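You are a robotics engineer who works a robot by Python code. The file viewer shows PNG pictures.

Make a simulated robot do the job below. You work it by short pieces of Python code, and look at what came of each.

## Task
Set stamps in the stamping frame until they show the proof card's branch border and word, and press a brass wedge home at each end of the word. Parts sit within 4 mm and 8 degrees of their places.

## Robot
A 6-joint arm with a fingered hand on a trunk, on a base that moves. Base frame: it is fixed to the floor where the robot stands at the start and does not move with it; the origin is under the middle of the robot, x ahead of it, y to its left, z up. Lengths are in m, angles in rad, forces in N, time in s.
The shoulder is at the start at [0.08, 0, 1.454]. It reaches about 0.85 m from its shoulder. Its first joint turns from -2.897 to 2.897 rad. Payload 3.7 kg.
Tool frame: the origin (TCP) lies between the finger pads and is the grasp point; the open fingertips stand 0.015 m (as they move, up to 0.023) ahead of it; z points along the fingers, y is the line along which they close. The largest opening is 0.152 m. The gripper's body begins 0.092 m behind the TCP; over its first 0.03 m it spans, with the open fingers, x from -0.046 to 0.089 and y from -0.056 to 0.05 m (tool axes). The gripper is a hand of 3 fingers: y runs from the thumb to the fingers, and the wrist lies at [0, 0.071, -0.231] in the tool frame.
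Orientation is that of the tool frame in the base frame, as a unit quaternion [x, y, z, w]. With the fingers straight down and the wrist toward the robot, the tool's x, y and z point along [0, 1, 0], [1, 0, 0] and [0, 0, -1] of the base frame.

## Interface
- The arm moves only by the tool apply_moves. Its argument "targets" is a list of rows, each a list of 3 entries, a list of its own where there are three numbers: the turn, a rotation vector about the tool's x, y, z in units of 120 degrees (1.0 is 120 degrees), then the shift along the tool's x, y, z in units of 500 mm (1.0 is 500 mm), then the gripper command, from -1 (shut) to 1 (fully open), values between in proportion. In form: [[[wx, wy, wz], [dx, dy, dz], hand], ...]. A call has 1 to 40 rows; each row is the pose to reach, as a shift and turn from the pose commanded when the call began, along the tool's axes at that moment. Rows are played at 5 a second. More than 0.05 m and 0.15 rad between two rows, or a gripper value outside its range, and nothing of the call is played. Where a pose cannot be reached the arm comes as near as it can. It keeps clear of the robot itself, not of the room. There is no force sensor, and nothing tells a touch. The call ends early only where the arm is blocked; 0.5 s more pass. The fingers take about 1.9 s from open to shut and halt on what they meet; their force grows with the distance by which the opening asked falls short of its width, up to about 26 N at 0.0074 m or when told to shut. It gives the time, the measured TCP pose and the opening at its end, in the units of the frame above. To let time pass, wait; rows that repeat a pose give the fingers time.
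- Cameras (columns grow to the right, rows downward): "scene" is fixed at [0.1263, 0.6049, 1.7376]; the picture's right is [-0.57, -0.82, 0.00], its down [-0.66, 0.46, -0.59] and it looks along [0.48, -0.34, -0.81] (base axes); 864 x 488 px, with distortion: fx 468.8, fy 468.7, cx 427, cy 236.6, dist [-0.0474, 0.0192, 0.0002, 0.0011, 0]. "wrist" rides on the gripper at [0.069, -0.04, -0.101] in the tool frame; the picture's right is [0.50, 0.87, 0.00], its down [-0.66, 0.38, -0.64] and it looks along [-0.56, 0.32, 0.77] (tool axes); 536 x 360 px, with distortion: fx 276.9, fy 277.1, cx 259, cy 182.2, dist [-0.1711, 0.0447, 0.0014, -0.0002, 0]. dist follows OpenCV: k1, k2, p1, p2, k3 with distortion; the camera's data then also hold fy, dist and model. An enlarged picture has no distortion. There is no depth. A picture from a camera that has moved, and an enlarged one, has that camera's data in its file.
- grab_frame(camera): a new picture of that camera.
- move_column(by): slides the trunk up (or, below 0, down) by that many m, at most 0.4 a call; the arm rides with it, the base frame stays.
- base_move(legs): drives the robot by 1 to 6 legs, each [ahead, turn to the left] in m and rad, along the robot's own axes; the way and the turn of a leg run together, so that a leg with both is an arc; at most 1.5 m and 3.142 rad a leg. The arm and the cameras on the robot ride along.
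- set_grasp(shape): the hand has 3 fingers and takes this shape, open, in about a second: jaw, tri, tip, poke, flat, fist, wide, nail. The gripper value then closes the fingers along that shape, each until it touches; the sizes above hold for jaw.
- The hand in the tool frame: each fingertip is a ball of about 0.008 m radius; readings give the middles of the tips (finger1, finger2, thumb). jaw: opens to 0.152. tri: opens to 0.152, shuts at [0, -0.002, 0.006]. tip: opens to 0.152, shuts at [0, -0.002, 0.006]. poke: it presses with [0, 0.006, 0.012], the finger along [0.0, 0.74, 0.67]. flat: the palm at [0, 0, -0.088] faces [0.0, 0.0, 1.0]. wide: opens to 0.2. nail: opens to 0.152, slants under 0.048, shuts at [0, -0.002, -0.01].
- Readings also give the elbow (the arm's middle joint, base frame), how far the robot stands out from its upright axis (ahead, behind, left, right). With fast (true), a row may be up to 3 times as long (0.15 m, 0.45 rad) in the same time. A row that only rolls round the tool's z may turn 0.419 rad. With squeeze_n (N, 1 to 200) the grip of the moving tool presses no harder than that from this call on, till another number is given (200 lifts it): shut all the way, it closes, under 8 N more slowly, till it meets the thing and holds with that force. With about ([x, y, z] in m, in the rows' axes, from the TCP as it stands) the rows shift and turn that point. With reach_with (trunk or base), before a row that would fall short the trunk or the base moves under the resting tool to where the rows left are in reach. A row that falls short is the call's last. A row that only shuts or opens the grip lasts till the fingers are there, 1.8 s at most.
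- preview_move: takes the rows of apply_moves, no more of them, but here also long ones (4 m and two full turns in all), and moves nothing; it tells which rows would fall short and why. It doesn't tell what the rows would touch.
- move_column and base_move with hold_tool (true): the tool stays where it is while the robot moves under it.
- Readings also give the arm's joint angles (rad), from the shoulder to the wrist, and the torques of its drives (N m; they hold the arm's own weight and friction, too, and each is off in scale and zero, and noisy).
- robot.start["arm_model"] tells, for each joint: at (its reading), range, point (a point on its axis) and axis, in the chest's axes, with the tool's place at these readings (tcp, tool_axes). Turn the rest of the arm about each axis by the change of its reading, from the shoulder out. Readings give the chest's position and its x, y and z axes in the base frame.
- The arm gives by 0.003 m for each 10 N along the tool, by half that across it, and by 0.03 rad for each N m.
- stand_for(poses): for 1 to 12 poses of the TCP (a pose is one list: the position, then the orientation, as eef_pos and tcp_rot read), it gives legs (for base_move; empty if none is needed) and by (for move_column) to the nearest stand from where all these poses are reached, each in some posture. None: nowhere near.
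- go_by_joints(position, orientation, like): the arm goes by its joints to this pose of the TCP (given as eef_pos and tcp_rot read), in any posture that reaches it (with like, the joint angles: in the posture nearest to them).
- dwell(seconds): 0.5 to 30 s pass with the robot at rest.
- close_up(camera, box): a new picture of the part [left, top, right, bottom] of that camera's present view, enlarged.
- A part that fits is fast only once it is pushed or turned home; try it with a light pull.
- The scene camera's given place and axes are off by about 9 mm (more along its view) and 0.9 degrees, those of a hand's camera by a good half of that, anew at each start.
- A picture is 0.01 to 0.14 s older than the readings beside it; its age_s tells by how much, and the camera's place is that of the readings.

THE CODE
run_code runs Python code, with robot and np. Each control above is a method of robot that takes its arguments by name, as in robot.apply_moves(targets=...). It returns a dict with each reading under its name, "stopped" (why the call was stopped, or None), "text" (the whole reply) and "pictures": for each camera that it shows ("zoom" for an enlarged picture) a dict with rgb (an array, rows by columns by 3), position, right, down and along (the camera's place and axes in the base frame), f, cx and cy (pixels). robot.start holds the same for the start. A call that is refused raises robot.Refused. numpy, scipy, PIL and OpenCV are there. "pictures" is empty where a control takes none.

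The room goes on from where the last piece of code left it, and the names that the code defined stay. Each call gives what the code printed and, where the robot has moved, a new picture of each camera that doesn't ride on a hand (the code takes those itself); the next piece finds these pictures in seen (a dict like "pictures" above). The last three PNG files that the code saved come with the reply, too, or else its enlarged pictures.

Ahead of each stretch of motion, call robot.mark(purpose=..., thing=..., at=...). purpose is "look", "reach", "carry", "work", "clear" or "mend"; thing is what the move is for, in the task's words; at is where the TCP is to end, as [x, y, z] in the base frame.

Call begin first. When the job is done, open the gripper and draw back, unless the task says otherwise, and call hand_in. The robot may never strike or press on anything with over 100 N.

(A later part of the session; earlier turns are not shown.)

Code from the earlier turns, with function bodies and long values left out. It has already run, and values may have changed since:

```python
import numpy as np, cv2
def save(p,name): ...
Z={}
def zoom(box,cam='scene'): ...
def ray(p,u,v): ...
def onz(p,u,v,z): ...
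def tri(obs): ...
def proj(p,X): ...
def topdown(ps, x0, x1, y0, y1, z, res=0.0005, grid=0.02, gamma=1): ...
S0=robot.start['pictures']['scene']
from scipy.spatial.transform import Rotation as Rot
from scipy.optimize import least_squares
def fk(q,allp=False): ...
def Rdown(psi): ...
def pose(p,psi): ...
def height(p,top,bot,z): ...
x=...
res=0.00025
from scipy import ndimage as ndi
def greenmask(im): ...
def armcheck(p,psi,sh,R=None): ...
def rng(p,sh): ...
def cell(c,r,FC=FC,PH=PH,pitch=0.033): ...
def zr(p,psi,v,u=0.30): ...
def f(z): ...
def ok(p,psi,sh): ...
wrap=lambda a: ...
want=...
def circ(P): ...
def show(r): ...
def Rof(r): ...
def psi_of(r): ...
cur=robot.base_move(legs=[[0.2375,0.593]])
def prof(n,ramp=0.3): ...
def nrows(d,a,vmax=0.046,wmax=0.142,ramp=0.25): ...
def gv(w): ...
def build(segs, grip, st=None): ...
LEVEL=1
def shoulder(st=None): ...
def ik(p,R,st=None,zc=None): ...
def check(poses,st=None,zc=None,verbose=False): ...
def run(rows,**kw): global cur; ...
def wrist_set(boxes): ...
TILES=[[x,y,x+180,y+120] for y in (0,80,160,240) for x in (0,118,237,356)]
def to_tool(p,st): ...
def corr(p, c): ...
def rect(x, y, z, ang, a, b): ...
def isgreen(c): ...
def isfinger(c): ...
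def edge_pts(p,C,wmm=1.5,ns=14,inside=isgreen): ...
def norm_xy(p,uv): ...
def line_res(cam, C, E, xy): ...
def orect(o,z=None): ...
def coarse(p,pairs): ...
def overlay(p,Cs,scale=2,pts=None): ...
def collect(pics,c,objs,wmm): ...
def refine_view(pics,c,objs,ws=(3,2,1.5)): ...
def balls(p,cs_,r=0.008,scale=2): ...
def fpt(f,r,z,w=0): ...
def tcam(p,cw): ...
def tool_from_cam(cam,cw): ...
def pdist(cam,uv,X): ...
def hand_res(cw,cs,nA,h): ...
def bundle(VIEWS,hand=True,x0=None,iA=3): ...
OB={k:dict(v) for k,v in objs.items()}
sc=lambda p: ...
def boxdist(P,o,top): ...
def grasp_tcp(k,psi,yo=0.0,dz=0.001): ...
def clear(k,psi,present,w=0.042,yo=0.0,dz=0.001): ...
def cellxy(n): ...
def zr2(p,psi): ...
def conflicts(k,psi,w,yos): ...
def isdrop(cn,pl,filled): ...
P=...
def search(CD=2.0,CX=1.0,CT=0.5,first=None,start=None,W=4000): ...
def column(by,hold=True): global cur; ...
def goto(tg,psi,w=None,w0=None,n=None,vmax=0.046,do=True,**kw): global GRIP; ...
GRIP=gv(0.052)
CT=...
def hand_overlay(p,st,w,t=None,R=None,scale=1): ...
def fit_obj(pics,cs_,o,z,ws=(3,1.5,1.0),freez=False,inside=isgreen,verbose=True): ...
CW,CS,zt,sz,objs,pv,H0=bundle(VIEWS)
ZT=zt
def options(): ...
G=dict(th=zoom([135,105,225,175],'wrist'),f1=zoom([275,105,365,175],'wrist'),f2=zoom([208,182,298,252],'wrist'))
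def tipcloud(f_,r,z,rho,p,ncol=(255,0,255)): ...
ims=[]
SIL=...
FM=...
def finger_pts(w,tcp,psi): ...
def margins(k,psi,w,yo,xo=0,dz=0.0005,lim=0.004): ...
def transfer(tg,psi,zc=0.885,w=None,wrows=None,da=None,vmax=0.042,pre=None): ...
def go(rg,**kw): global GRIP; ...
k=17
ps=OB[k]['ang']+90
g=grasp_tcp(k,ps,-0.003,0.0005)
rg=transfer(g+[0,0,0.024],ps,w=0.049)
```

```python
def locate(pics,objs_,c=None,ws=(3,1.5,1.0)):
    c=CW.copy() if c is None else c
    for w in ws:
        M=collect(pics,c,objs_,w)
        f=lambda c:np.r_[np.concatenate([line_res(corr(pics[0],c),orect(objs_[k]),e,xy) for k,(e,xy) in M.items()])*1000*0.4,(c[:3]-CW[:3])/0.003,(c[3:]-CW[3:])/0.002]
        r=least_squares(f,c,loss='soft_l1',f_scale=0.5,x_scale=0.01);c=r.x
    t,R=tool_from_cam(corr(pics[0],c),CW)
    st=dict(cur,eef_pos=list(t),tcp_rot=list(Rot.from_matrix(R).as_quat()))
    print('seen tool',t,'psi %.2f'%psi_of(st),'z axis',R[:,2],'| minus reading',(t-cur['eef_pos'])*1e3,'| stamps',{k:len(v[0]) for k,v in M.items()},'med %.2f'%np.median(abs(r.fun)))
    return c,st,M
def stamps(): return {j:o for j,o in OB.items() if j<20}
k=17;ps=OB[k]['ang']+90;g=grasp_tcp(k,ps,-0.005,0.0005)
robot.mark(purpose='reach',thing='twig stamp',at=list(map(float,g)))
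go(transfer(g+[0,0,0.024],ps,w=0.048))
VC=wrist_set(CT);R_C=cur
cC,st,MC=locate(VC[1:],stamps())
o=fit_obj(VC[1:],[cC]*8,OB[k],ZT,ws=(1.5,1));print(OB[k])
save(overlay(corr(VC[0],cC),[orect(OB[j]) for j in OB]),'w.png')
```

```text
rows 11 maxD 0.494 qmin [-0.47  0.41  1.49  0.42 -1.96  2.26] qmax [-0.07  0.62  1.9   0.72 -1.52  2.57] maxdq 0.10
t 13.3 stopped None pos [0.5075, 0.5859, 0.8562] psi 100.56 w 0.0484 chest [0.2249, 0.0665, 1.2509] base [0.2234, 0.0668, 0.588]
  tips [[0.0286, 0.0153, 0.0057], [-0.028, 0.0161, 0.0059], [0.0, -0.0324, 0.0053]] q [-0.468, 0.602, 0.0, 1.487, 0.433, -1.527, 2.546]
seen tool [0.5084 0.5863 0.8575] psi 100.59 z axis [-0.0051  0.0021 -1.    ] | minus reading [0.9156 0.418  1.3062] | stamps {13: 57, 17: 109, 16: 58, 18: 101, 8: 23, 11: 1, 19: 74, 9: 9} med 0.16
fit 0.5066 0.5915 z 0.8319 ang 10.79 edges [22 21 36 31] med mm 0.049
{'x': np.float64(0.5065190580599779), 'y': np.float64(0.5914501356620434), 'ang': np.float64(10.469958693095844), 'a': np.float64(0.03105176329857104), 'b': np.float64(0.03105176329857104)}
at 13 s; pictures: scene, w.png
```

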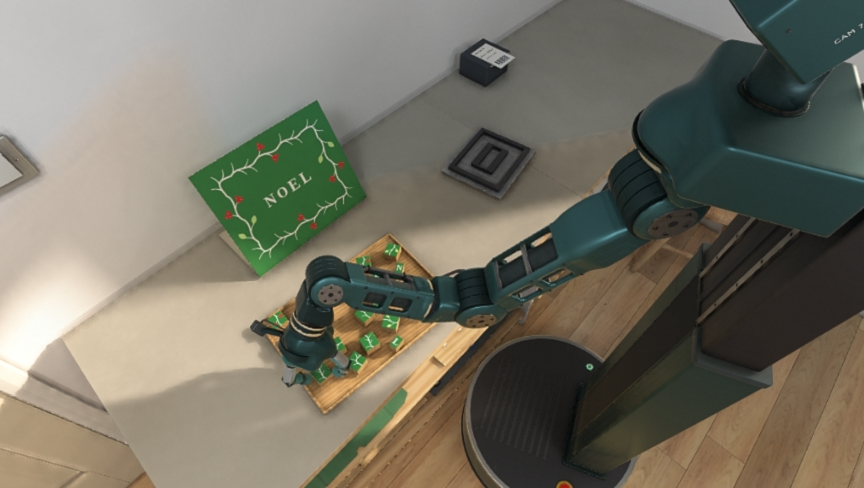

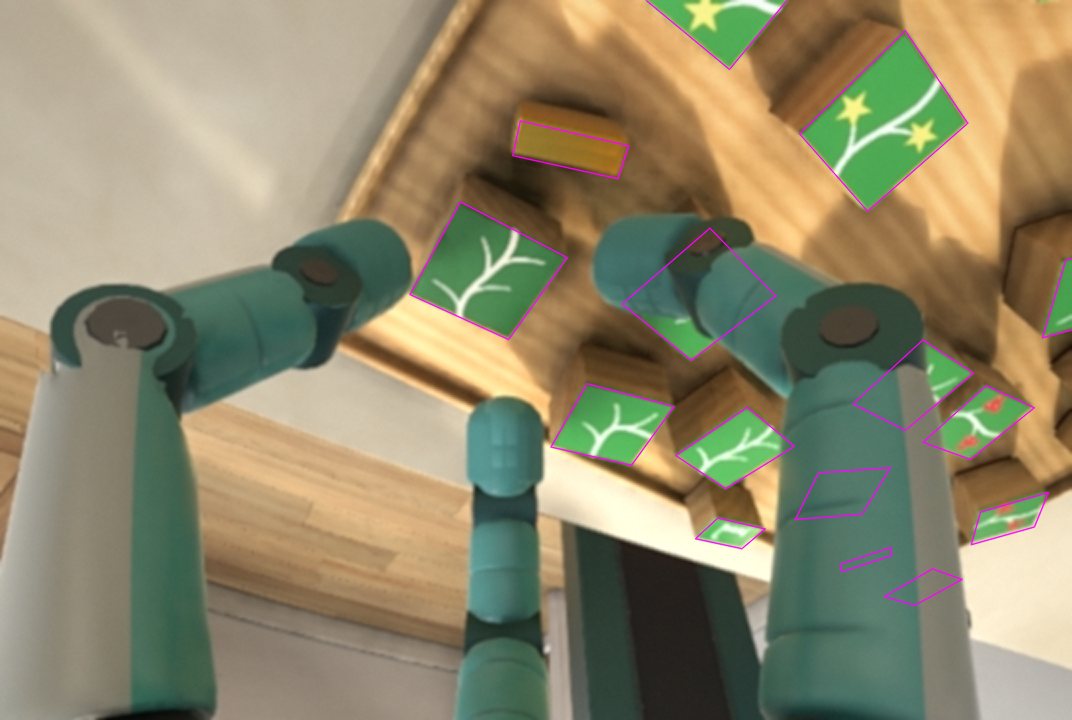

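```python
def fine(st,tg,psi,n=4,grip=None,lead=0):
    # small move measured from the seen pose st; sideways part first, no change of tilt
    global LEVEL
    d=np.array(tg)-np.array(st['eef_pos']);da=wrap(psi-psi_of(st));LEVEL=0
    segs=[(0,max(1,min(2,n)),[d[0],d[1],0],da),(lead,n,[0,0,d[2]],0)]
    rows,poses=build(segs,GRIP if grip is None else grip,st);LEVEL=1
    print('fine move mm',np.round(d*1e3,2),'deg %.2f'%da);return rows
OB[k].update(x=o['x'],y=o['y'],ang=o['ang']);ps=o['ang']+90;g=grasp_tcp(k,ps,-0.005,0.0005)
rows=fine(st,g,ps,4)
rows=rows+[rows[-1]]+[[rows[-1][0],rows[-1][1],-1.0]]
run(rows,squeeze_n=8);GRIP=-1.0
HT=[[190,85,330,185],[170,130,350,250],[190,85,280,145],[230,110,320,170],[190,130,280,190]]
VD=wrist_set(CT+HT);R_D=cur
cD,st,MD=locate(VD[1:9],{j:v for j,v in stamps().items() if j!=k})
save(cv2.resize(zoom([130,70,390,250],'wrist')['rgb'],None,fx=2,fy=2,interpolation=cv2.INTER_CUBIC),'w.png')
u,v=proj(sc(S0),g);save(zoom([u-50,v-35,u+50,v+35]),'s.png')
o2=fit_obj(VD[1:],[cD]*13,OB[k],ZT,ws=(3,1.5,1));print(Rof(st).T@(np.array([o2['x'],o2['y'],ZT])-st['eef_pos']),o2['ang']+90-psi_of(st))
```

```text
fine move mm [ -0.91   0.25 -25.09] deg 0.20
t 15.5 stopped None pos [0.507, 0.5856, 0.8318] psi 100.56 w 0.0338 chest [0.225, 0.0666, 1.2509] base [0.2234, 0.0668, 0.588]
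  tips [[0.0224, 0.013, 0.0059], [-0.021, 0.0124, 0.0061], [0.0002, -0.0237, 0.0059]] q [-0.469, 0.574, 0.0, 1.433, 0.435, -1.452, 2.515]
seen tool [0.5077 0.5871 0.8319] psi 100.62 z axis [-0.0055  0.0033 -1.    ] | minus reading [0.6528 1.4728 0.0709] | stamps {13: 48, 18: 132, 8: 19, 11: 1, 16: 35, 9: 3} med 0.11
fit 0.5078 0.5898 z 0.8323 ang 13.41 edges [62 57 34 66] med mm 0.061
[ 0.0006 -0.0026 -0.    ] 2.7923758597741966
at 16 s; pictures: scene, w.png, s.png
```

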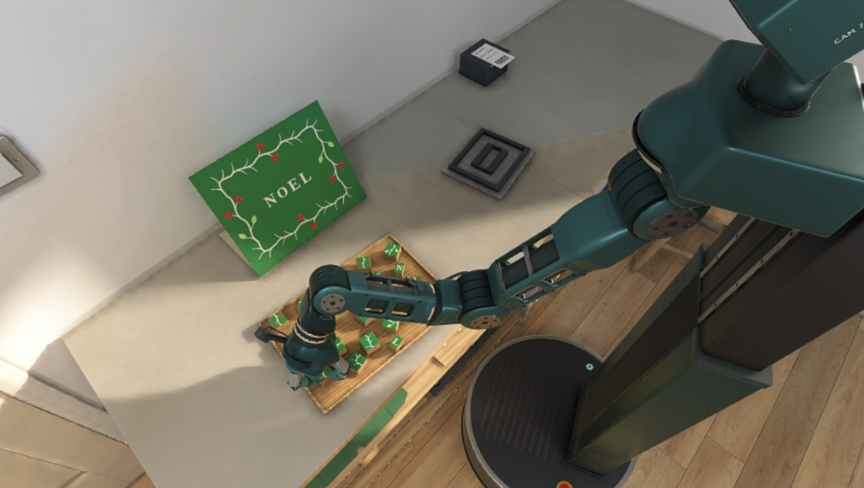

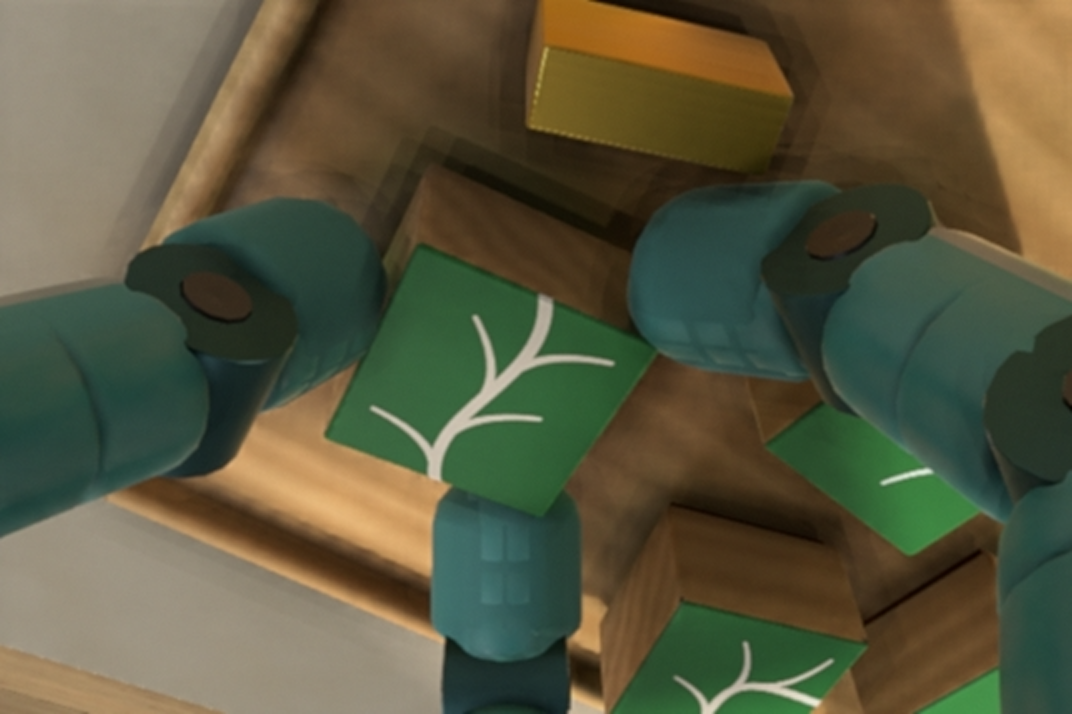

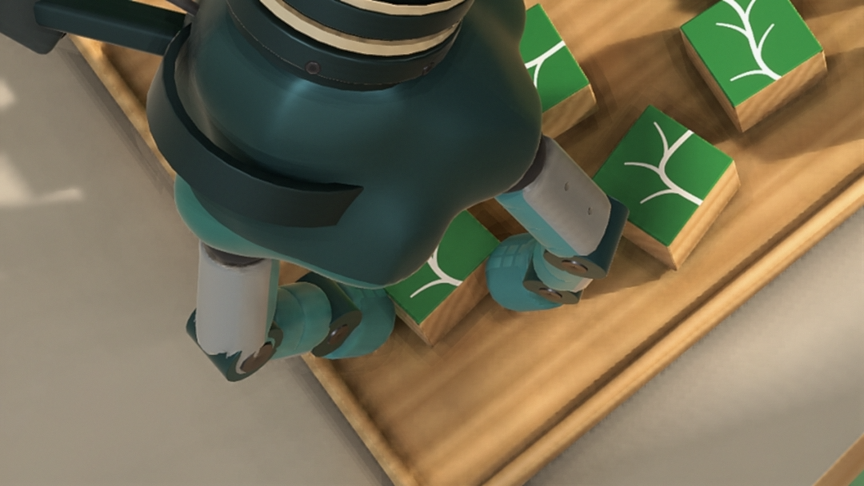

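```python
G=dict(th=zoom([145,108,235,178],'wrist'),f1=zoom([265,105,355,175],'wrist'),f2=zoom([208,175,298,245],'wrist'))
ims=[]
tips=dict(zip(('f1','f2','th'),np.array(cur['fingertips'])))
for f_ in ('th','f1','f2'):
    p=tcam(G[f_],CW);r_=np.linalg.norm(tips[f_][:2]);r0,z0,rho=FM[f_][:3]
    p['rgb']=balls(p,[fpt(f_,r_-0.0081+r0,z0)],r=rho,scale=1);ims.append(balls(p,[tips[f_]],r=0.008,scale=1))
save(np.vstack([np.hstack(ims[:2]),np.hstack([ims[2],ims[2]*0])]),'w.png')
print(cur['text'])
```

```text
clock: 15.5
eef_pos: [0.507, 0.5856, 0.8318]
tcp_rot: [0.996, 0.092, -0.002, 0.001]
grip_width: 0.0338
shape: jaw
fingertips: [[0.0224, 0.013, 0.0059], [-0.021, 0.0124, 0.0061], [0.0002, -0.0237, 0.0059]]
joint angles: [-0.469, 0.574, 0.0, 1.433, 0.435, -1.452, 2.515]
joint torques: [0.82, 9.83, -1.04, 4.41, 0.1, 0.48, 0.08]
elbow: [0.3973, 0.2954, 0.9836]
joints allow a turn about the tool's z of: [0.349, -1.396]
trunk travel left (down, up): [-0.611, 0.229]
robot x, y, heading: [0.2234, 0.0668, 0.588]
stands out: [0.632, 0.268, 0.344, 0.304]
chest position: [0.225, 0.0666, 1.2509]
chest axes: [[0.834, 0.5518, -0.0001], [-0.5518, 0.834, -0.0001], [0.0001, 0.0002, 1.0]]
at 16 s; pictures: w.png
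```

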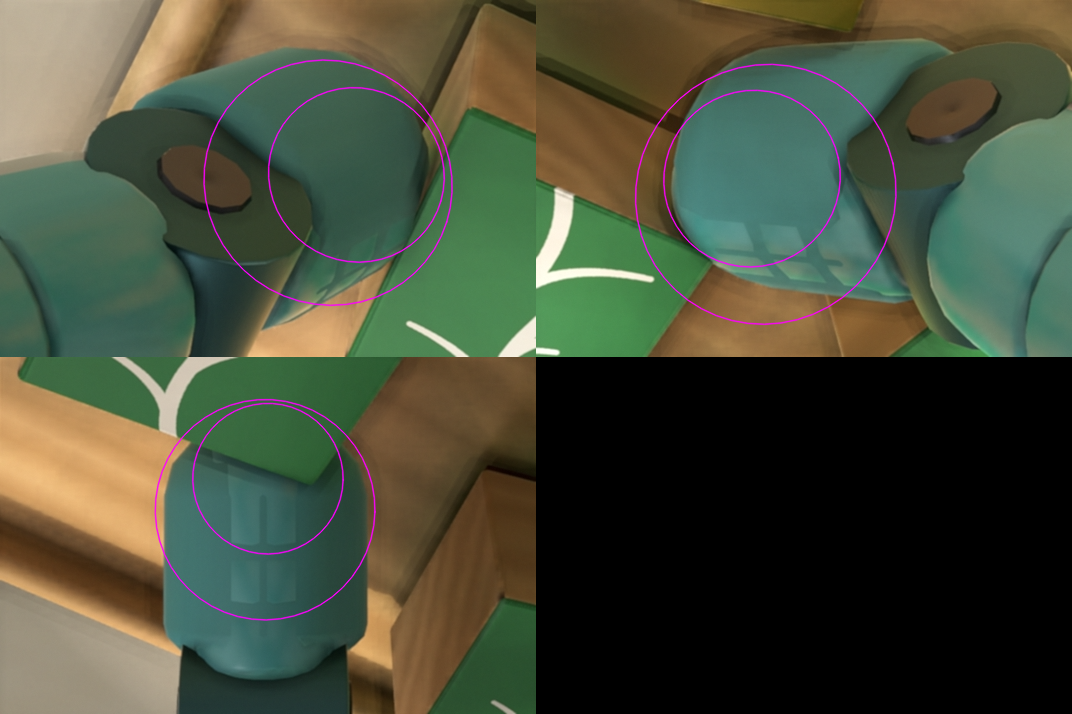

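```python
FC=np.array([0.7771,-0.0621]);PH=21.35;ZW=0.8245
def place_tcp(cn,inhand,rel,z):
    # inhand: stamp centre in the tool frame; rel: stamp heading minus tool heading; returns TCP and psi
    psi=wrap(PH+want[cn][1]-rel);c=cellxy(cn);R=Rdown(np.radians(psi));return np.array([c[0],c[1],z])-R@np.array(inhand),psi
tg,ps=place_tcp('T1',[0.0006,-0.0026,0],-87.2,0.856);print(tg,ps)
rg=transfer(tg,ps);pv_=robot.preview_move(targets=rg[0])['text'];print(pv_)
if 'every row' in pv_:
    robot.mark(purpose='carry',thing='twig stamp',at=[float(tg[0]),float(tg[1]),0.838])
    go(rg);held=OB.pop(17)
    VE=wrist_set(TILES+HT);R_E=cur
    save(cv2.resize(VE[0]['rgb'],None,fx=2,fy=2,interpolation=cv2.INTER_CUBIC),'w.png')
```

```text
[ 0.8075 -0.0151  0.856 ] 18.55000000000001
rows 27 maxD 0.500 qmin [-0.47  0.35  1.45  0.4  -1.83  2.54] qmax [ 0.9   0.64  2.07  0.46 -1.48  2.7 ] maxdq 0.10
every row is in reach
fingertips at the last pose, as now bent (base frame): [[0.805, -0.039, 0.85], [0.792, 0.003, 0.85], [0.833, -0.006, 0.85]]
t 21.4 stopped None pos [0.8094, -0.0139, 0.8562] psi 18.80 w 0.0336 chest [0.2251, 0.0663, 1.2509] base [0.2234, 0.0668, 0.588]
  tips [[0.0218, 0.0127, 0.0053], [-0.0211, 0.012, 0.0052], [0.0, -0.0238, 0.0062]] q [0.902, 0.621, 0.0, 1.442, 0.403, -1.473, 2.58]
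at 21 s; pictures: scene, w.png
```

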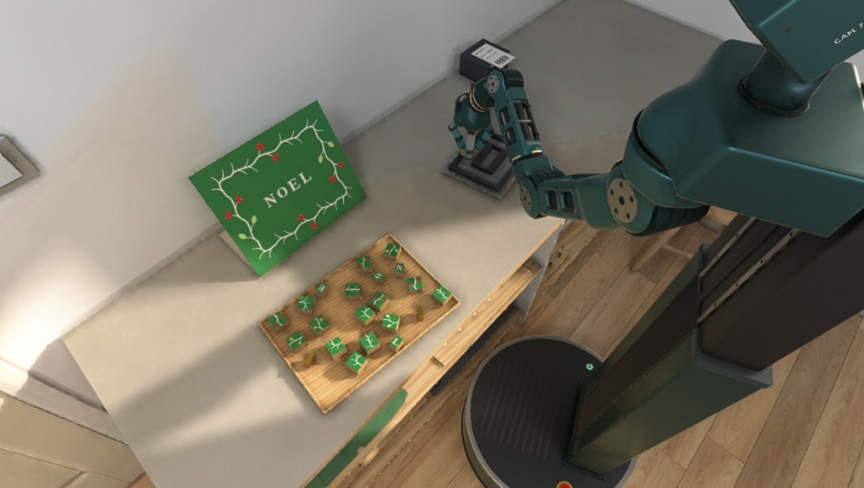

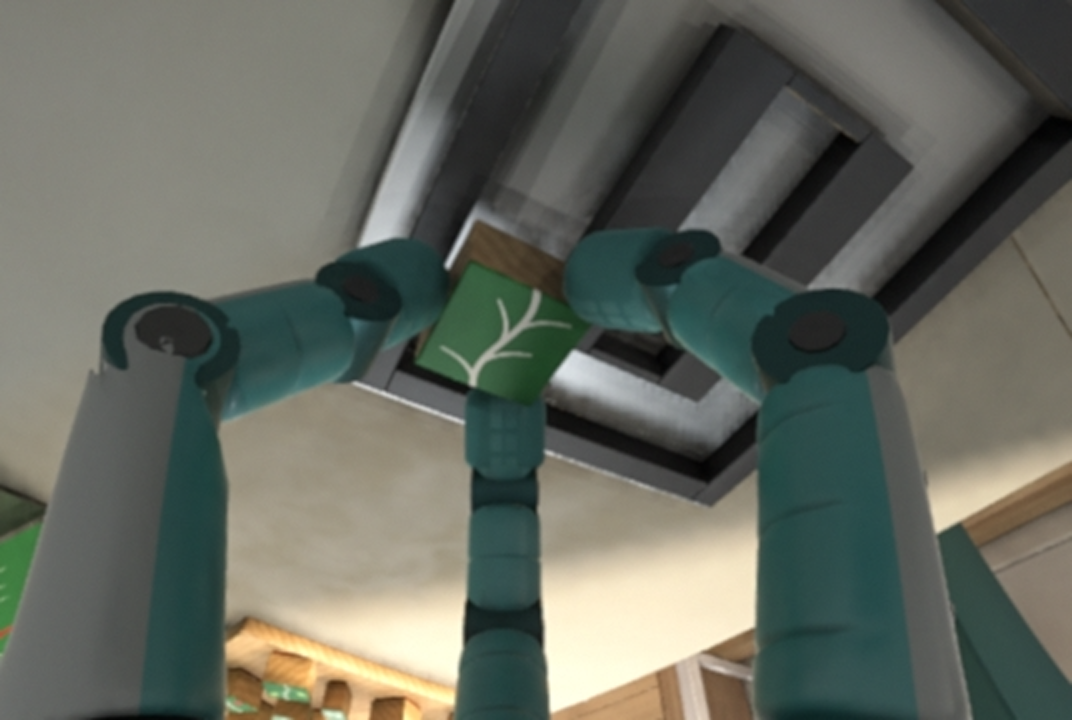

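```python
DIM=dict(oa=0.092,ob=0.0754,ia=0.0805,ib=0.064,ja=0.0473,jb=0.031,sa=0.044,sb=0.0134,h=0.011)
def f2w(P,fc=None,ph=None,zw=None):
    fc=FC if fc is None else fc;ph=PH if ph is None else ph;zw=ZW if zw is None else zw
    P=np.asarray(P,float);a=np.radians(ph);e=np.array([np.cos(a),np.sin(a),0]);r=np.array([e[1],-e[0],0])
    return np.array([fc[0],fc[1],zw])+P[...,:1]*r+P[...,1:2]*e+P[...,2:3]*np.array([0,0,1.])
def w2f(X):
    a=np.radians(PH);e=np.array([np.cos(a),np.sin(a),0]);r=np.array([e[1],-e[0],0]);d=np.asarray(X)-[FC[0],FC[1],ZW];return np.stack([d@r,d@e,d[...,2]],-1)
def frects(D=None,z=0):
    D=D or DIM;return {n:np.array([[-D[n+'a'],D[n+'b'],z],[D[n+'a'],D[n+'b'],z],[D[n+'a'],-D[n+'b'],z],[-D[n+'a'],-D[n+'b'],z]]) for n in 'oijs'}
def bright(p,g=0.6):
    q=dict(p);q['rgb']=(255*(p['rgb']/255.)**g).astype(np.uint8);return q
ZE=[zoom(b,'wrist') for b in ([200,0,380,120],[356,0,536,120],[160,150,400,270])]
for i,p in enumerate(ZE): save(overlay(bright(corr(p,CW)),[f2w(r) for r in frects().values()]),'w%d.png'%i)
```

```text
at 21 s; pictures: w0.png, w1.png, w2.png
```

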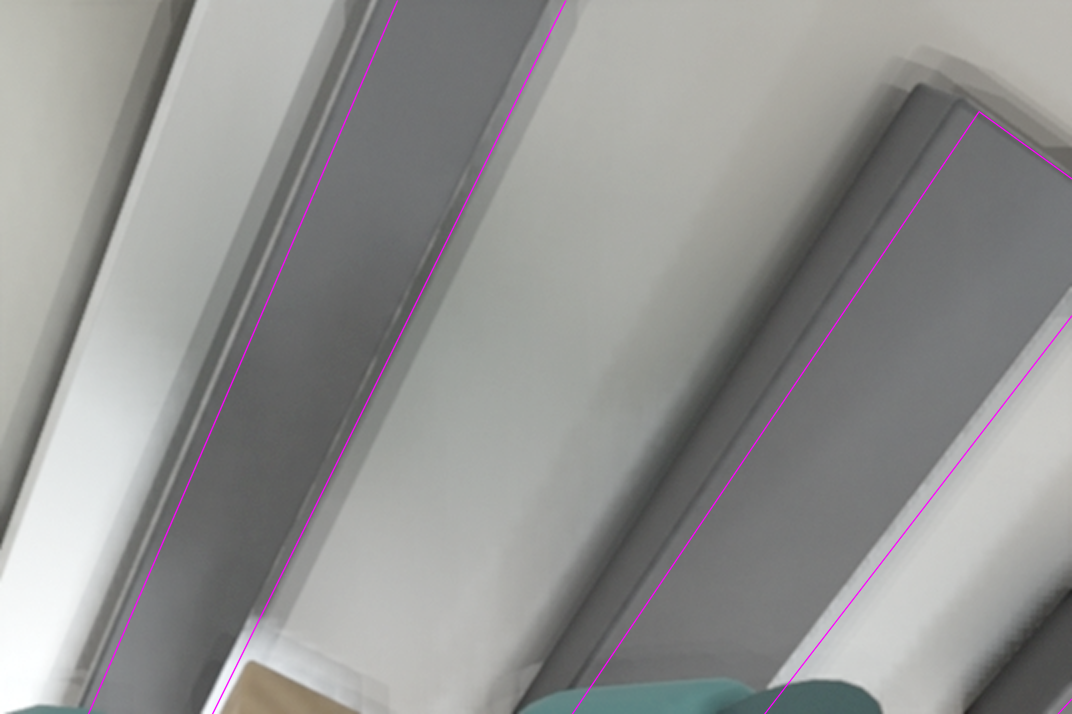

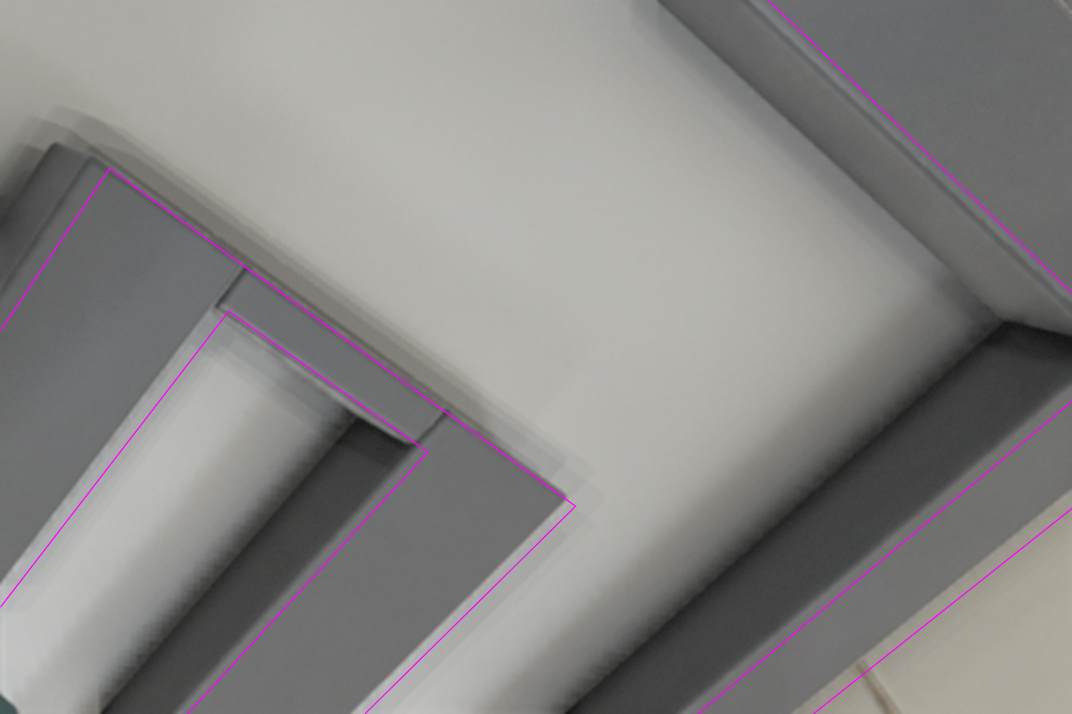

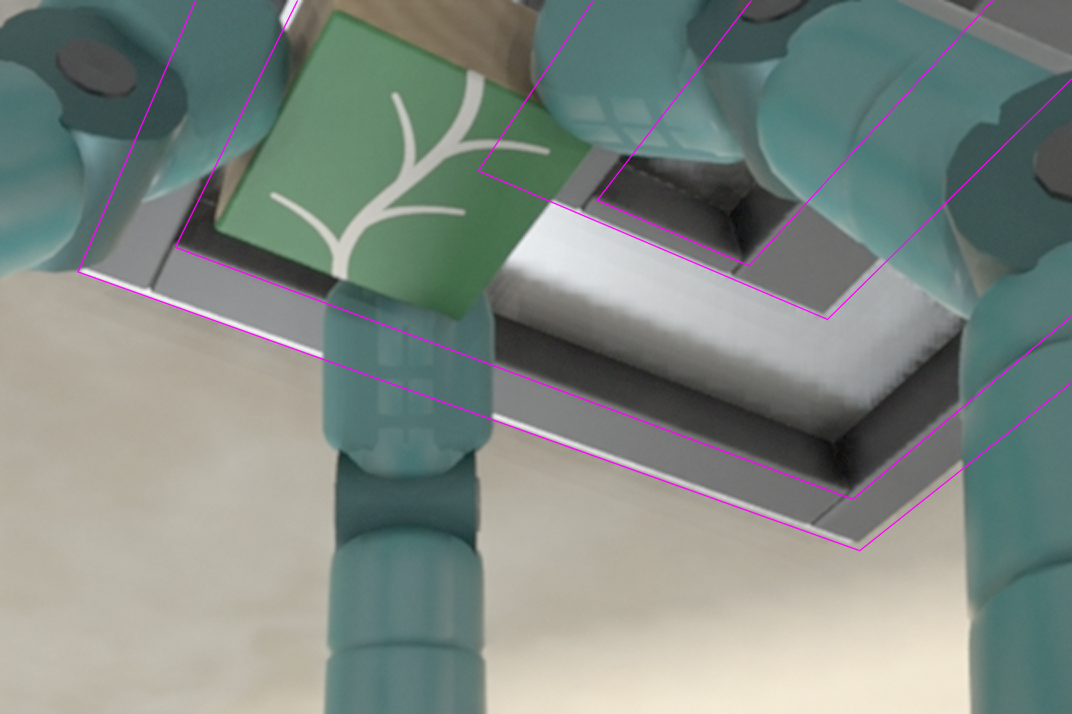

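```python
def hand_caps(w):
    out=[]
    for f_ in ('f1','f2','th'):
        r0,z0,rho,dr,dz=FM[f_];r=w/2+r0
        pts=[fpt(f_,r,z0),fpt(f_,r+dr,z0+dz),fpt(f_,0.055+0.25*(w-0.04),-0.048),fpt(f_,0.040,-0.10)]
        for a,b,rr in zip(pts[:-1],pts[1:],(0.0135,0.015,0.017)):
            out+=[(a+(b-a)*t,rr) for t in np.linspace(0,1,8)]
    return np.array([o[0] for o in out]),np.array([o[1] for o in out])
def hidden(cam,X,wg=None,boxes=()):
    o=cam['position'];d=X-o;D=np.linalg.norm(d);d=d/D
    if wg is not None:
        t,R=tool_from_cam(cam,CW);C,rr=hand_caps(wg);C=C@R.T+t-o;s=C@d
        if (np.linalg.norm(C-s[:,None]*d,axis=1)<rr).any(): return True
    for b,z0,z1 in boxes:
        a=np.radians(b['ang']);A=np.array([[np.cos(a),np.sin(a),0],[-np.sin(a),np.cos(a),0],[0,0,1]]);oo=A@(o-[b['x'],b['y'],0]);dd=A@d
        lo=np.array([-b['a']/2-.0015,-b['b']/2-.0015,z0-.001]);hi=np.array([b['a']/2+.0015,b['b']/2+.0015,z1+.001]);t1=(lo-oo)/dd;t2=(hi-oo)/dd
        if np.minimum(t1,t2).max()<min(np.maximum(t1,t2).min(),D+0.02) and np.maximum(t1,t2).min()>0: return True
    return False
def frame_edges(pics,c,wmm,wg,boxes,pose=None):
    out=[];pose=pose or (FC,PH,ZW)
    for p in pics:
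        cam=corr(p,c);im=cv2.GaussianBlur(p['rgb'].astype(np.float32).mean(2),(0,0),0.7);h,w=im.shape;im=np.log(im+12)
        for n,Rr in frects().items():
            Wc=f2w(Rr,*pose)
            for e in range(4):
                A,B=Wc[e],Wc[(e+1)%4];nrm=(A+B)/2-Wc.mean(0);nrm/=np.linalg.norm(nrm)
                if n in 'is': nrm=-nrm   # points away from the wall top
                faces=nrm@(cam['position']-A)>0
                L=np.linalg.norm(B-A)
                for t in np.arange(0.003,L-0.002,0.004)/L:
                    X=A+(B-A)*t
                    if (X-cam['position'])@cam['along']<0.03: continue
                    u0=proj(cam,X)
                    if not(5<u0[0]<w-5 and 5<u0[1]<h-5) or hidden(cam,X,wg,boxes): continue
                    u1=proj(cam,X+nrm*wmm*1e-3);tg=proj(cam,X+(B-A)*0.01)-u0;tg/=np.linalg.norm(tg);n2=np.array([-tg[1],tg[0]]);Lp=(u1-u0)@n2;n2*=np.sign(Lp);Lp=max(abs(Lp),3)
                    s=np.arange(-Lp,Lp+.01,0.5);pts=u0+s[:,None]*n2
                    if pts.min()<5 or pts[:,0].max()>w-6 or pts[:,1].max()>h-6: continue
                    pr=np.mean([cv2.remap(im,(pts[:,0]+k*tg[0]).astype(np.float32)[None],(pts[:,1]+k*tg[1]).astype(np.float32)[None],cv2.INTER_LINEAR)[0] for k in (-3,-1.5,0,1.5,3)],0)
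                    g=np.gradient(pr)*(-1 if faces else 1);j=np.argmax(g)
                    if j<2 or j>len(g)-3: continue
                    step=(pr[min(j+6,len(g)-1)]-pr[max(j-6,0)])*(-1 if faces else 1)
                    if step<0.2: continue
                    dj=0.5*(g[j-1]-g[j+1])/(g[j-1]-2*g[j]+g[j+1]+1e-9);uv=u0+(s[j]+0.5*dj)*n2
                    out.append(('oijs'.index(n),e,faces,*norm_xy(p,[uv])[0]))
    return np.array(out,float).reshape(-1,5)
def frame_res(cam,E,pose,D=None,bev=0.0):
    R=np.zeros(len(E));D=dict(D or DIM)
    for i,n in enumerate('oijs'):
        for fa in (0,1):
            m=(E[:,0]==i)&(E[:,2]==fa)
            if m.any():
                D2=dict(D);sg=1 if n in 'oj' else -1
                if fa: D2[n+'a']-=sg*bev;D2[n+'b']-=sg*bev
                C=f2w(frects(D2)[n],*pose);R[m]=line_res(cam,C,E[m,1].astype(int),E[m,3:])
    return R
def fit_held(pics,o0=None,a=None,b=None,ws=(2.5,1.2,0.8),inside=isgreen,quiet=False):
    # pose of the held top face in the tool frame: x y z, rotvec; face axes: a along tool -y, b across
    a=a or sz[0];b=b or sz[0];x=np.array(o0 if o0 is not None else [0,-0.003,0,0,0,0],float)
    P0=np.array([[-b/2,-a/2,0],[b/2,-a/2,0],[b/2,a/2,0],[-b/2,a/2,0]]);cs_=[tcam(p,CW) for p in pics]
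    Cx=lambda x:P0@cv2.Rodrigues(x[3:6])[0].T+x[:3]
    for w in ws:
        obs=[]
        for p in cs_:
            E=edge_pts(p,Cx(x),w,ns=20,inside=inside)
            if len(E): obs.append((p,E[:,0].astype(int),norm_xy(p,E[:,1:])))
        ee=np.concatenate([o[1] for o in obs]);xy=np.concatenate([o[2] for o in obs])
        r=least_squares(lambda x:np.r_[line_res(cs_[0],Cx(x),ee,xy)*0.13/0.00006,x[3:5]/0.02],x,loss='soft_l1',x_scale=[1e-3]*3+[1e-2]*3);x=r.x
    if not quiet: print('held mm',np.round(x[:3]*1e3,2),'tilt/yaw deg',np.round(np.degrees(x[3:]),2),'edges',np.bincount(ee,minlength=4),'med mm %.3f'%(np.median(abs(r.fun))*0.06))
    return x
hD=fit_held(VD[9:]);hE=fit_held(VE[17:],[0,-0.003,0.002,0,0,-0.05])
hb=[(dict(x=cur['eef_pos'][0]+0.003,y=cur['eef_pos'][1]+0.001,ang=21,a=0.033,b=0.033),0.83,0.857)]
pose=(FC.copy(),PH,ZW);c=CW.copy();poseS=(FC.copy(),PH,ZW);DK=['oa','ob','ia','ib','ja','jb','sa','sb']
for w in (2.0,1.0,0.7):
    E=frame_edges(VE[1:17],CW,w,0.040,hb,pose);ES=frame_edges([Z['fr']],CS,1.3,None,(),poseS)
    def fF(x):
        D=dict(DIM,**dict(zip(DK,x[13:21])));cam=corr(VE[1],CW+np.r_[x[4:7],0,0,0]);pw=(x[:2],x[2]*1000,x[3]);psn=(x[7:9],x[9]*1000,x[10])
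        return np.r_[frame_res(cam,E,pw,D,x[11])/0.0007,frame_res(corr(Z['fr'],CS),ES,psn,D,x[12])/0.0002,x[4:7]/0.001,(x[10]-x[3])/0.0001,(x[7:9]-x[:2])/0.002,(x[11:13]-0.0002)/0.0002]
    r=least_squares(fF,np.r_[pose[0],pose[1]/1000,pose[2],0,0,0,poseS[0],poseS[1]/1000,poseS[2],0,0,[DIM[k] for k in DK]],loss='soft_l1',x_scale=0.001);x=r.x
    pose=(x[:2],x[2]*1000,x[3]);poseS=(x[7:9],x[9]*1000,x[10]);DIM.update(zip(DK,x[13:21]));print(len(E),len(ES),pose,poseS,x[4:7],x[11:13],np.round(x[13:21]*1e3,2),np.median(abs(r.fun)))
res=frame_res(corr(VE[1],CW+np.r_[x[4:7],0,0,0]),E,pose,DIM,x[11])*1e3
for i in range(4):
    for e in range(4):
        m=(E[:,0]==i)&(E[:,1]==e)
        if m.any(): print('oijs'[i],'TRBL'[e],'faces' if E[m,2][0] else 'occl',m.sum(),'%.2f +- %.2f'%(np.median(res[m]),res[m].std()))
```

```text
held mm [ 1.09 -2.83 -1.25] tilt/yaw deg [ 0.72  0.03 -2.72] edges [50 68 40 20] med mm 0.018
Traceback (most recent call last):
  File "code45", line 71, in <module>
    hD=fit_held(VD[9:]);hE=fit_held(VE[17:],[0,-0.003,0.002,0,0,-0.05])
                           ~~~~~~~~^^^^^^^^^^^^^^^^^^^^^^^^^^^^^^^^^^^^
  File "code45", line 67, in fit_held
    ee=np.concatenate([o[1] for o in obs]);xy=np.concatenate([o[2] for o in obs])
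ValueError: need at least one array to concatenate
at 21 s; pictures: none, as the robot has not moved
```

```python
def held_rect(x,a=None,b=None):
    a=a or sz[0];b=b or sz[0];P0=np.array([[-b/2,-a/2,0],[b/2,-a/2,0],[b/2,a/2,0],[-b/2,a/2,0]]);return P0@cv2.Rodrigues(np.array(x[3:6],float))[0].T+x[:3]
save(np.vstack([overlay(bright(tcam(VD[9],CW)),[held_rect(hD)],1),overlay(bright(tcam(VE[17],CW)),[held_rect(hD)],1)]),'w.png')
print(VE[17]['rgb'][300,250],VE[17]['rgb'].shape)
```

```text
[192 190 181] (357, 536, 3)
at 21 s; pictures: w.png
```

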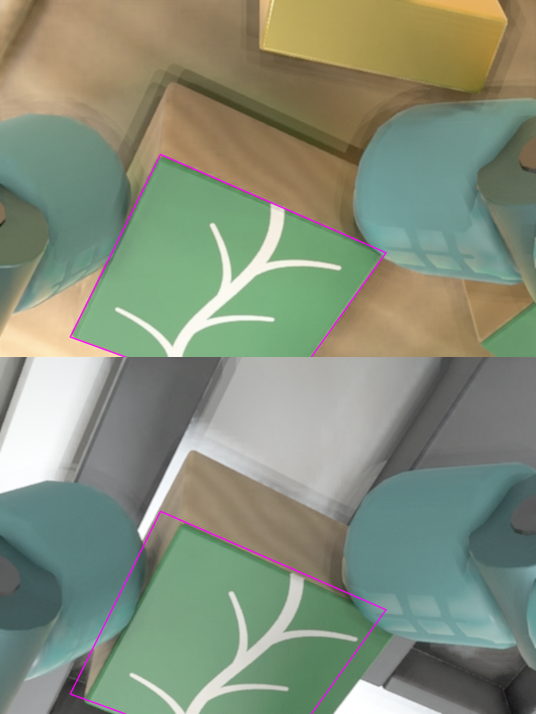

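```python
def coarse_held(p,a=None,b=None,x0=None,mask=None):
    cam=tcam(p,CW);f_=p['rgb'].astype(int)
    m=((f_[...,1]-f_[...,0]>18)&(f_[...,1]-f_[...,2]>18)&(f_[...,1]>1.25*f_[...,2])) if mask is None else mask
    m=ndi.binary_closing(m,np.ones((11,11)));best=None;x0=np.array(x0 if x0 is not None else [0.0005,-0.002,-0.001,0,0,0.])
    for dx in np.arange(-0.003,0.0031,0.001):
        for dy in np.arange(-0.005,0.0051,0.001):
            for da in np.radians([-9,-6,-3,0,3,6,9]):
                x=x0+[dx,dy,0,0,0,da];M=np.zeros(m.shape,np.uint8);cv2.fillPoly(M,[np.int32(proj(cam,held_rect(x,a,b)))],1);D=cv2.dilate(M,np.ones((15,15),np.uint8))
                s=m[M>0].mean()-m[(D>0)&(M==0)].mean()
                if best is None or s>best[0]: best=(s,x)
    return best[1]
hE=fit_held(VE[17:],coarse_held(VE[18]),ws=(1.8,1.0,0.7))
hb=[(dict(x=cur['eef_pos'][0]+0.002,y=cur['eef_pos'][1]+0.001,ang=21,a=0.033,b=0.033),0.83,0.857)]
pose=(FC.copy(),PH,ZW);c=CW.copy();poseS=(FC.copy(),PH,ZW);DK=['oa','ob','ia','ib','ja','jb','sa','sb']
for w in (2.0,1.0,0.7):
    E=frame_edges(VE[1:17],CW,w,0.040,hb,pose);ES=frame_edges([Z['fr']],CS,1.3,None,(),poseS)
    def fF(x):
        D=dict(DIM,**dict(zip(DK,x[13:21])));cam=corr(VE[1],CW+np.r_[x[4:7],0,0,0]);pw=(x[:2],x[2]*1000,x[3]);psn=(x[7:9],x[9]*1000,x[10])
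        return np.r_[frame_res(cam,E,pw,D,x[11])/0.0007,frame_res(corr(Z['fr'],CS),ES,psn,D,x[12])/0.0002,x[4:7]/0.001,(x[10]-x[3])/0.0001,(x[7:9]-x[:2])/0.002,(x[11:13]-0.0002)/0.0002]
    r=least_squares(fF,np.r_[pose[0],pose[1]/1000,pose[2],0,0,0,poseS[0],poseS[1]/1000,poseS[2],0,0,[DIM[k] for k in DK]],loss='soft_l1',x_scale=0.001);x=r.x
    pose=(x[:2],x[2]*1000,x[3]);poseS=(x[7:9],x[9]*1000,x[10]);DIM.update(zip(DK,x[13:21]));print(len(E),len(ES),pose,poseS,x[4:7],x[11:13],np.round(x[13:21]*1e3,2),np.median(abs(r.fun)))
res=frame_res(corr(VE[1],CW+np.r_[x[4:7],0,0,0]),E,pose,DIM,x[11])*1e3
for i in range(4):
    for e in range(4):
        m=(E[:,0]==i)&(E[:,1]==e)
        if m.any(): print('oijs'[i],'TRBL'[e],'faces' if E[m,2][0] else 'occl',m.sum(),'%.2f +- %.2f'%(np.median(res[m]),res[m].std()))
cE=CW+np.r_[x[4:7],0,0,0]
for i,p in enumerate(ZE): save(overlay(bright(corr(p,cE)),[f2w(r,*pose) for r in frects().values()]+[f2w(r,*pose) for r in frects(z=-0.011).values()]),'w%d.png'%i)
```

```text
held mm [ 0.9  -0.56 -2.14] tilt/yaw deg [ 0.44 -1.49 -0.94] edges [39 62 19  0] med mm 0.023
210 243 (array([ 0.7774, -0.062 ]), np.float64(21.614642309528712), np.float64(0.8214833335205602)) (array([ 0.7788, -0.0639]), np.float64(21.630254834458), np.float64(0.8214892802417338)) [0.0029 0.0003 0.0002] [0.001  0.0009] [92.64 77.62 80.13 63.35 48.2  32.22 43.68 13.34] 0.4283706284818889
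181 294 (array([ 0.7776, -0.0619]), np.float64(21.534304040819748), np.float64(0.8208653658560302)) (array([ 0.7787, -0.0644]), np.float64(21.531718378260432), np.float64(0.820871095160706)) [0.003  0.0004 0.0003] [0.0011 0.0013] [93.06 77.75 79.85 62.91 48.55 33.11 42.75 12.82] 0.29437940001236784
141 251 (array([ 0.7785, -0.0612]), np.float64(21.360016850336546), np.float64(0.8199535244984832)) (array([ 0.7786, -0.0651]), np.float64(21.545185589876862), np.float64(0.8199577993795977)) [ 0.0033 -0.0031 -0.0016] [0.0004 0.0017] [93.31 78.59 79.73 62.27 48.84 33.94 43.4  12.01] 0.2601193490405337
o B occl 18 -0.27 +- 0.12
o L occl 15 -0.09 +- 0.25
i T occl 35 0.13 +- 0.51
j R occl 12 -0.10 +- 0.44
j B occl 18 0.18 +- 0.13
j L occl 18 -0.03 +- 0.33
s T occl 23 -0.23 +- 0.20
s R faces 2 -0.15 +- 0.03
at 21 s; pictures: w0.png, w1.png, w2.png
```

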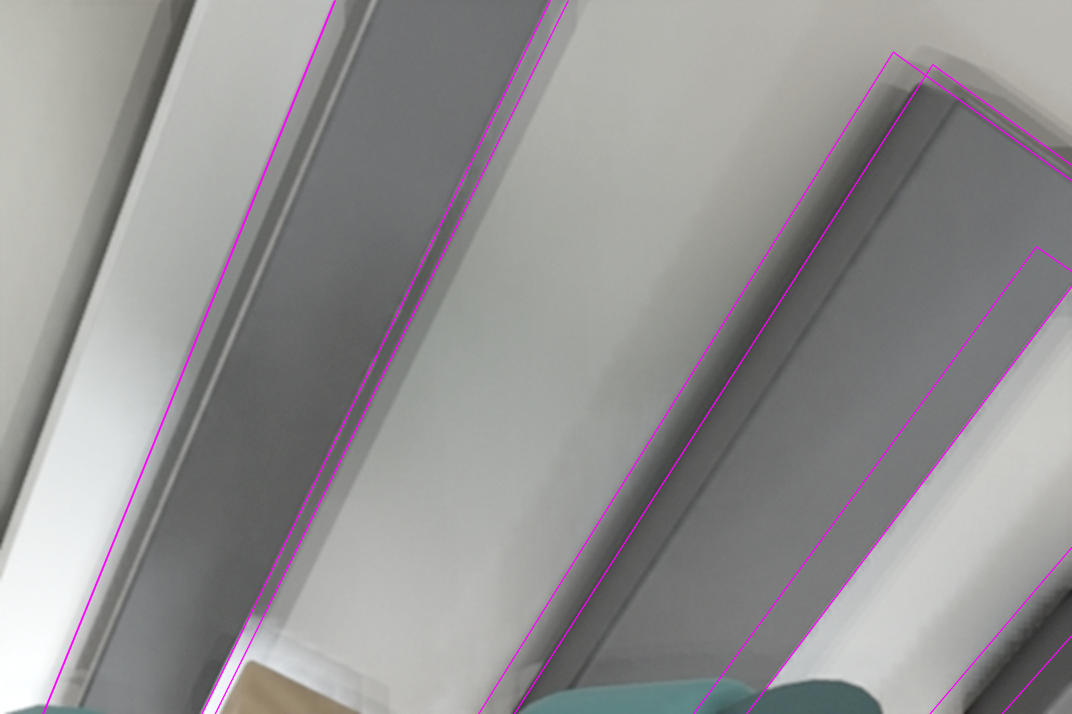

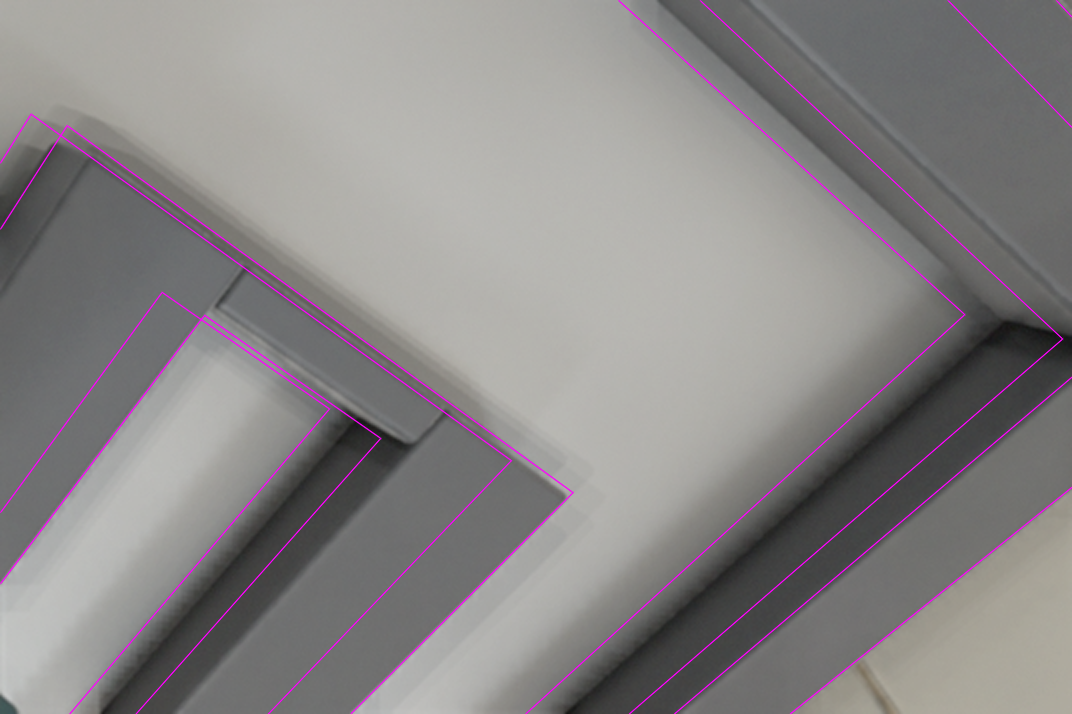

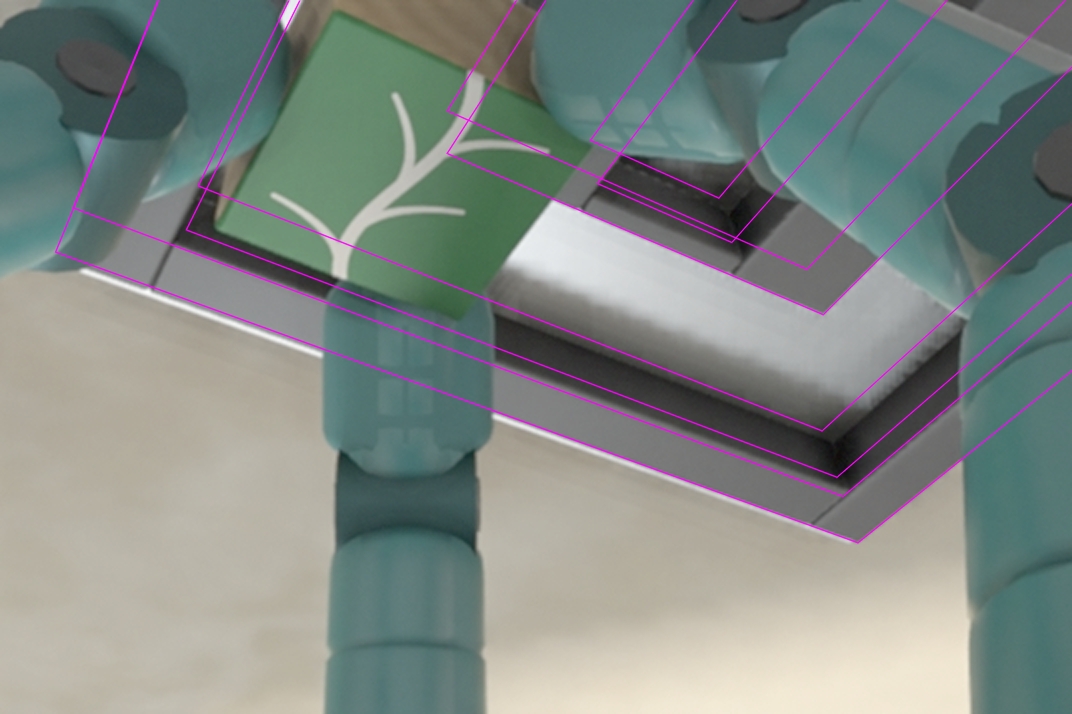

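```python
DIM=dict(oa=0.092,ob=0.0754,ia=0.0805,ib=0.064,ja=0.0473,jb=0.031,sa=0.044,sb=0.0134,h=0.011)
CN=dict(TL=0,TR=1,BR=2,BL=3);EN=dict(T=0,R=1,B=2,L=3)
mc=[(0,'jTR',0,(960,99)),(0,'jTR',1,(919,85)),(1,'jTR',0,(92,158)),(1,'jBR',0,(568,497)),(1,'sTR',0,(216,307)),(1,'sBR',0,(413,445)),(1,'iBR',1,(1003,321)),(2,'oTL',0,(85,267)),(2,'oBL',0,(857,541)),(2,'iTL',0,(177,238)),(2,'iBL',0,(848,491)),(2,'iBL',1,(836,441)),(2,'jBL',0,(823,314)),(2,'sBL',0,(745,260)),(2,'sTL',0,(598,193))]
me=[(0,'jT',0,(572,688)),(0,'jT',1,(520,705)),(0,'iT',0,(548,0)),(0,'iT',0,(203,712)),(1,'iR',0,(751,0)),(1,'iR',0,(1072,308)),(1,'iR',1,(658,0)),(1,'iB',0,(1072,378)),(1,'iB',0,(680,712)),(1,'iB',1,(565,712)),(1,'oB',0,(1072,489)),(1,'oB',0,(793,712)),(1,'sB',0,(178,712)),(1,'sB',1,(100,712)),(1,'sT',0,(0,582)),(1,'jB',0,(352,712))]
def fF(x):
    D=dict(zip(DK,x[10:18]));h=x[18];R=[];pw=(x[:2],x[2]*1000,x[3]);psn=(x[7:9],x[9]*1000,x[3]);cc=CW+np.r_[x[4:7],0,0,0]
    for i,n,b,uv in mc: R+=list(pdist(corr(ZE[i],cc),(np.array(uv)+.5)/2-.5,f2w(frects(D,-h*b)[n[0]][CN[n[1:]]],*pw))/0.00025)
    for i,n,b,uv in me: R+=list(line_res(corr(ZE[i],cc),f2w(frects(D,-h*b)[n[0]],*pw),np.array([EN[n[1]]]),norm_xy(ZE[i],[(np.array(uv)+.5)/2-.5]))*0.14/0.00015)
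    for n,uv in P.items(): R+=list(pdist(sc(Z['fr']),uv,f2w(frects(D)[n[0]][CN[n[1:]]],*psn))/0.0005)
    return np.r_[R,x[4:7]/0.002,(x[7:9]-x[:2])/0.003]
P=dict(oTR=(372,46),oBR=(658,168),oBL=(468,419),oTL=(168,280),iTR=(380,68),iBR=(622,172),iBL=(456,393),iTL=(207,273),jTR=(408,136),jBR=(527,188),jBL=(427,314),jTL=(304,259),sTR=(438,154),sBR=(490,176),sBL=(396,292),sTL=(344,268))
r=least_squares(fF,np.r_[FC,PH/1000,ZW,0,0,0,FC,PH/1000,[DIM[k] for k in DK],0.011],loss='soft_l1',x_scale=0.001);x=r.x
print(x[:2],x[2]*1000,x[3],x[4:7],x[7:9],x[9]*1000,dict(zip(DK+['h'],np.round(x[10:]*1e3,2))));print(np.round(r.fun,1))
DIM.update(zip(DK+['h'],x[10:]));pose=(x[:2],x[2]*1000,x[3]);cE=CW+np.r_[x[4:7],0,0,0]
for i,p in enumerate(ZE): save(overlay(bright(corr(p,cE)),[f2w(r,*pose) for r in frects().values()]),'w%d.png'%i)
```

```text
[ 0.7776 -0.0614] 21.615482680535763 0.8229131464939284 [-0.0012 -0.0019 -0.0015] [ 0.779 -0.063] 21.489078829428088 {'oa': np.float64(91.92), 'ob': np.float64(75.35), 'ia': np.float64(80.23), 'ib': np.float64(64.16), 'ja': np.float64(47.64), 'jb': np.float64(31.45), 'sa': np.float64(43.98), 'sb': np.float64(13.5), 'h': np.float64(11.46)}
[-0.6 -0.2  0.2  0.5  0.  -0.1 -0.3 -0.3  0.2  0.   0.  -0.   0.9  0.4 -0.5 -0.4 -0.3  0.3  0.5 -1.   0.2  3.1  1.4  0.  -0.4  0.1  0.7  0.6  1.2
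  0.7 -0.8 -2.3  0.1  0.2  0.5 -0.  -0.1 -0.5 -0.   0.7 -0.5 -0.8  2.   2.4 -0.4 -0.3  0.  -1.  -1.1 -1.   0.3 -0.2  0.5 -0.3  0.1 -0.9 -0.5 -2.2
 -0.1 -1.8  0.   0.1  0.   0.1  0.9  0.7 -0.   0.1  0.2 -0.  -0.3 -1.7  0.8 -0.5 -0.1 -0.4 -1.7 -0.6 -0.6  0.  -1.7  1.2  1.3  1.6 -0.   1.  -0.
  0.8 -0.  -0.6  0.5 -0.6 -0.1 -0.3  0.2 -0.7  0.6  0.1  0.4 -0.2  0.   0.9 -0.7 -0.7  0.4 -0.8 -0.2  0.8 -0.7 -0.6 -1.  -0.8  0.4 -0.5]
at 21 s; pictures: w0.png, w1.png, w2.png
```

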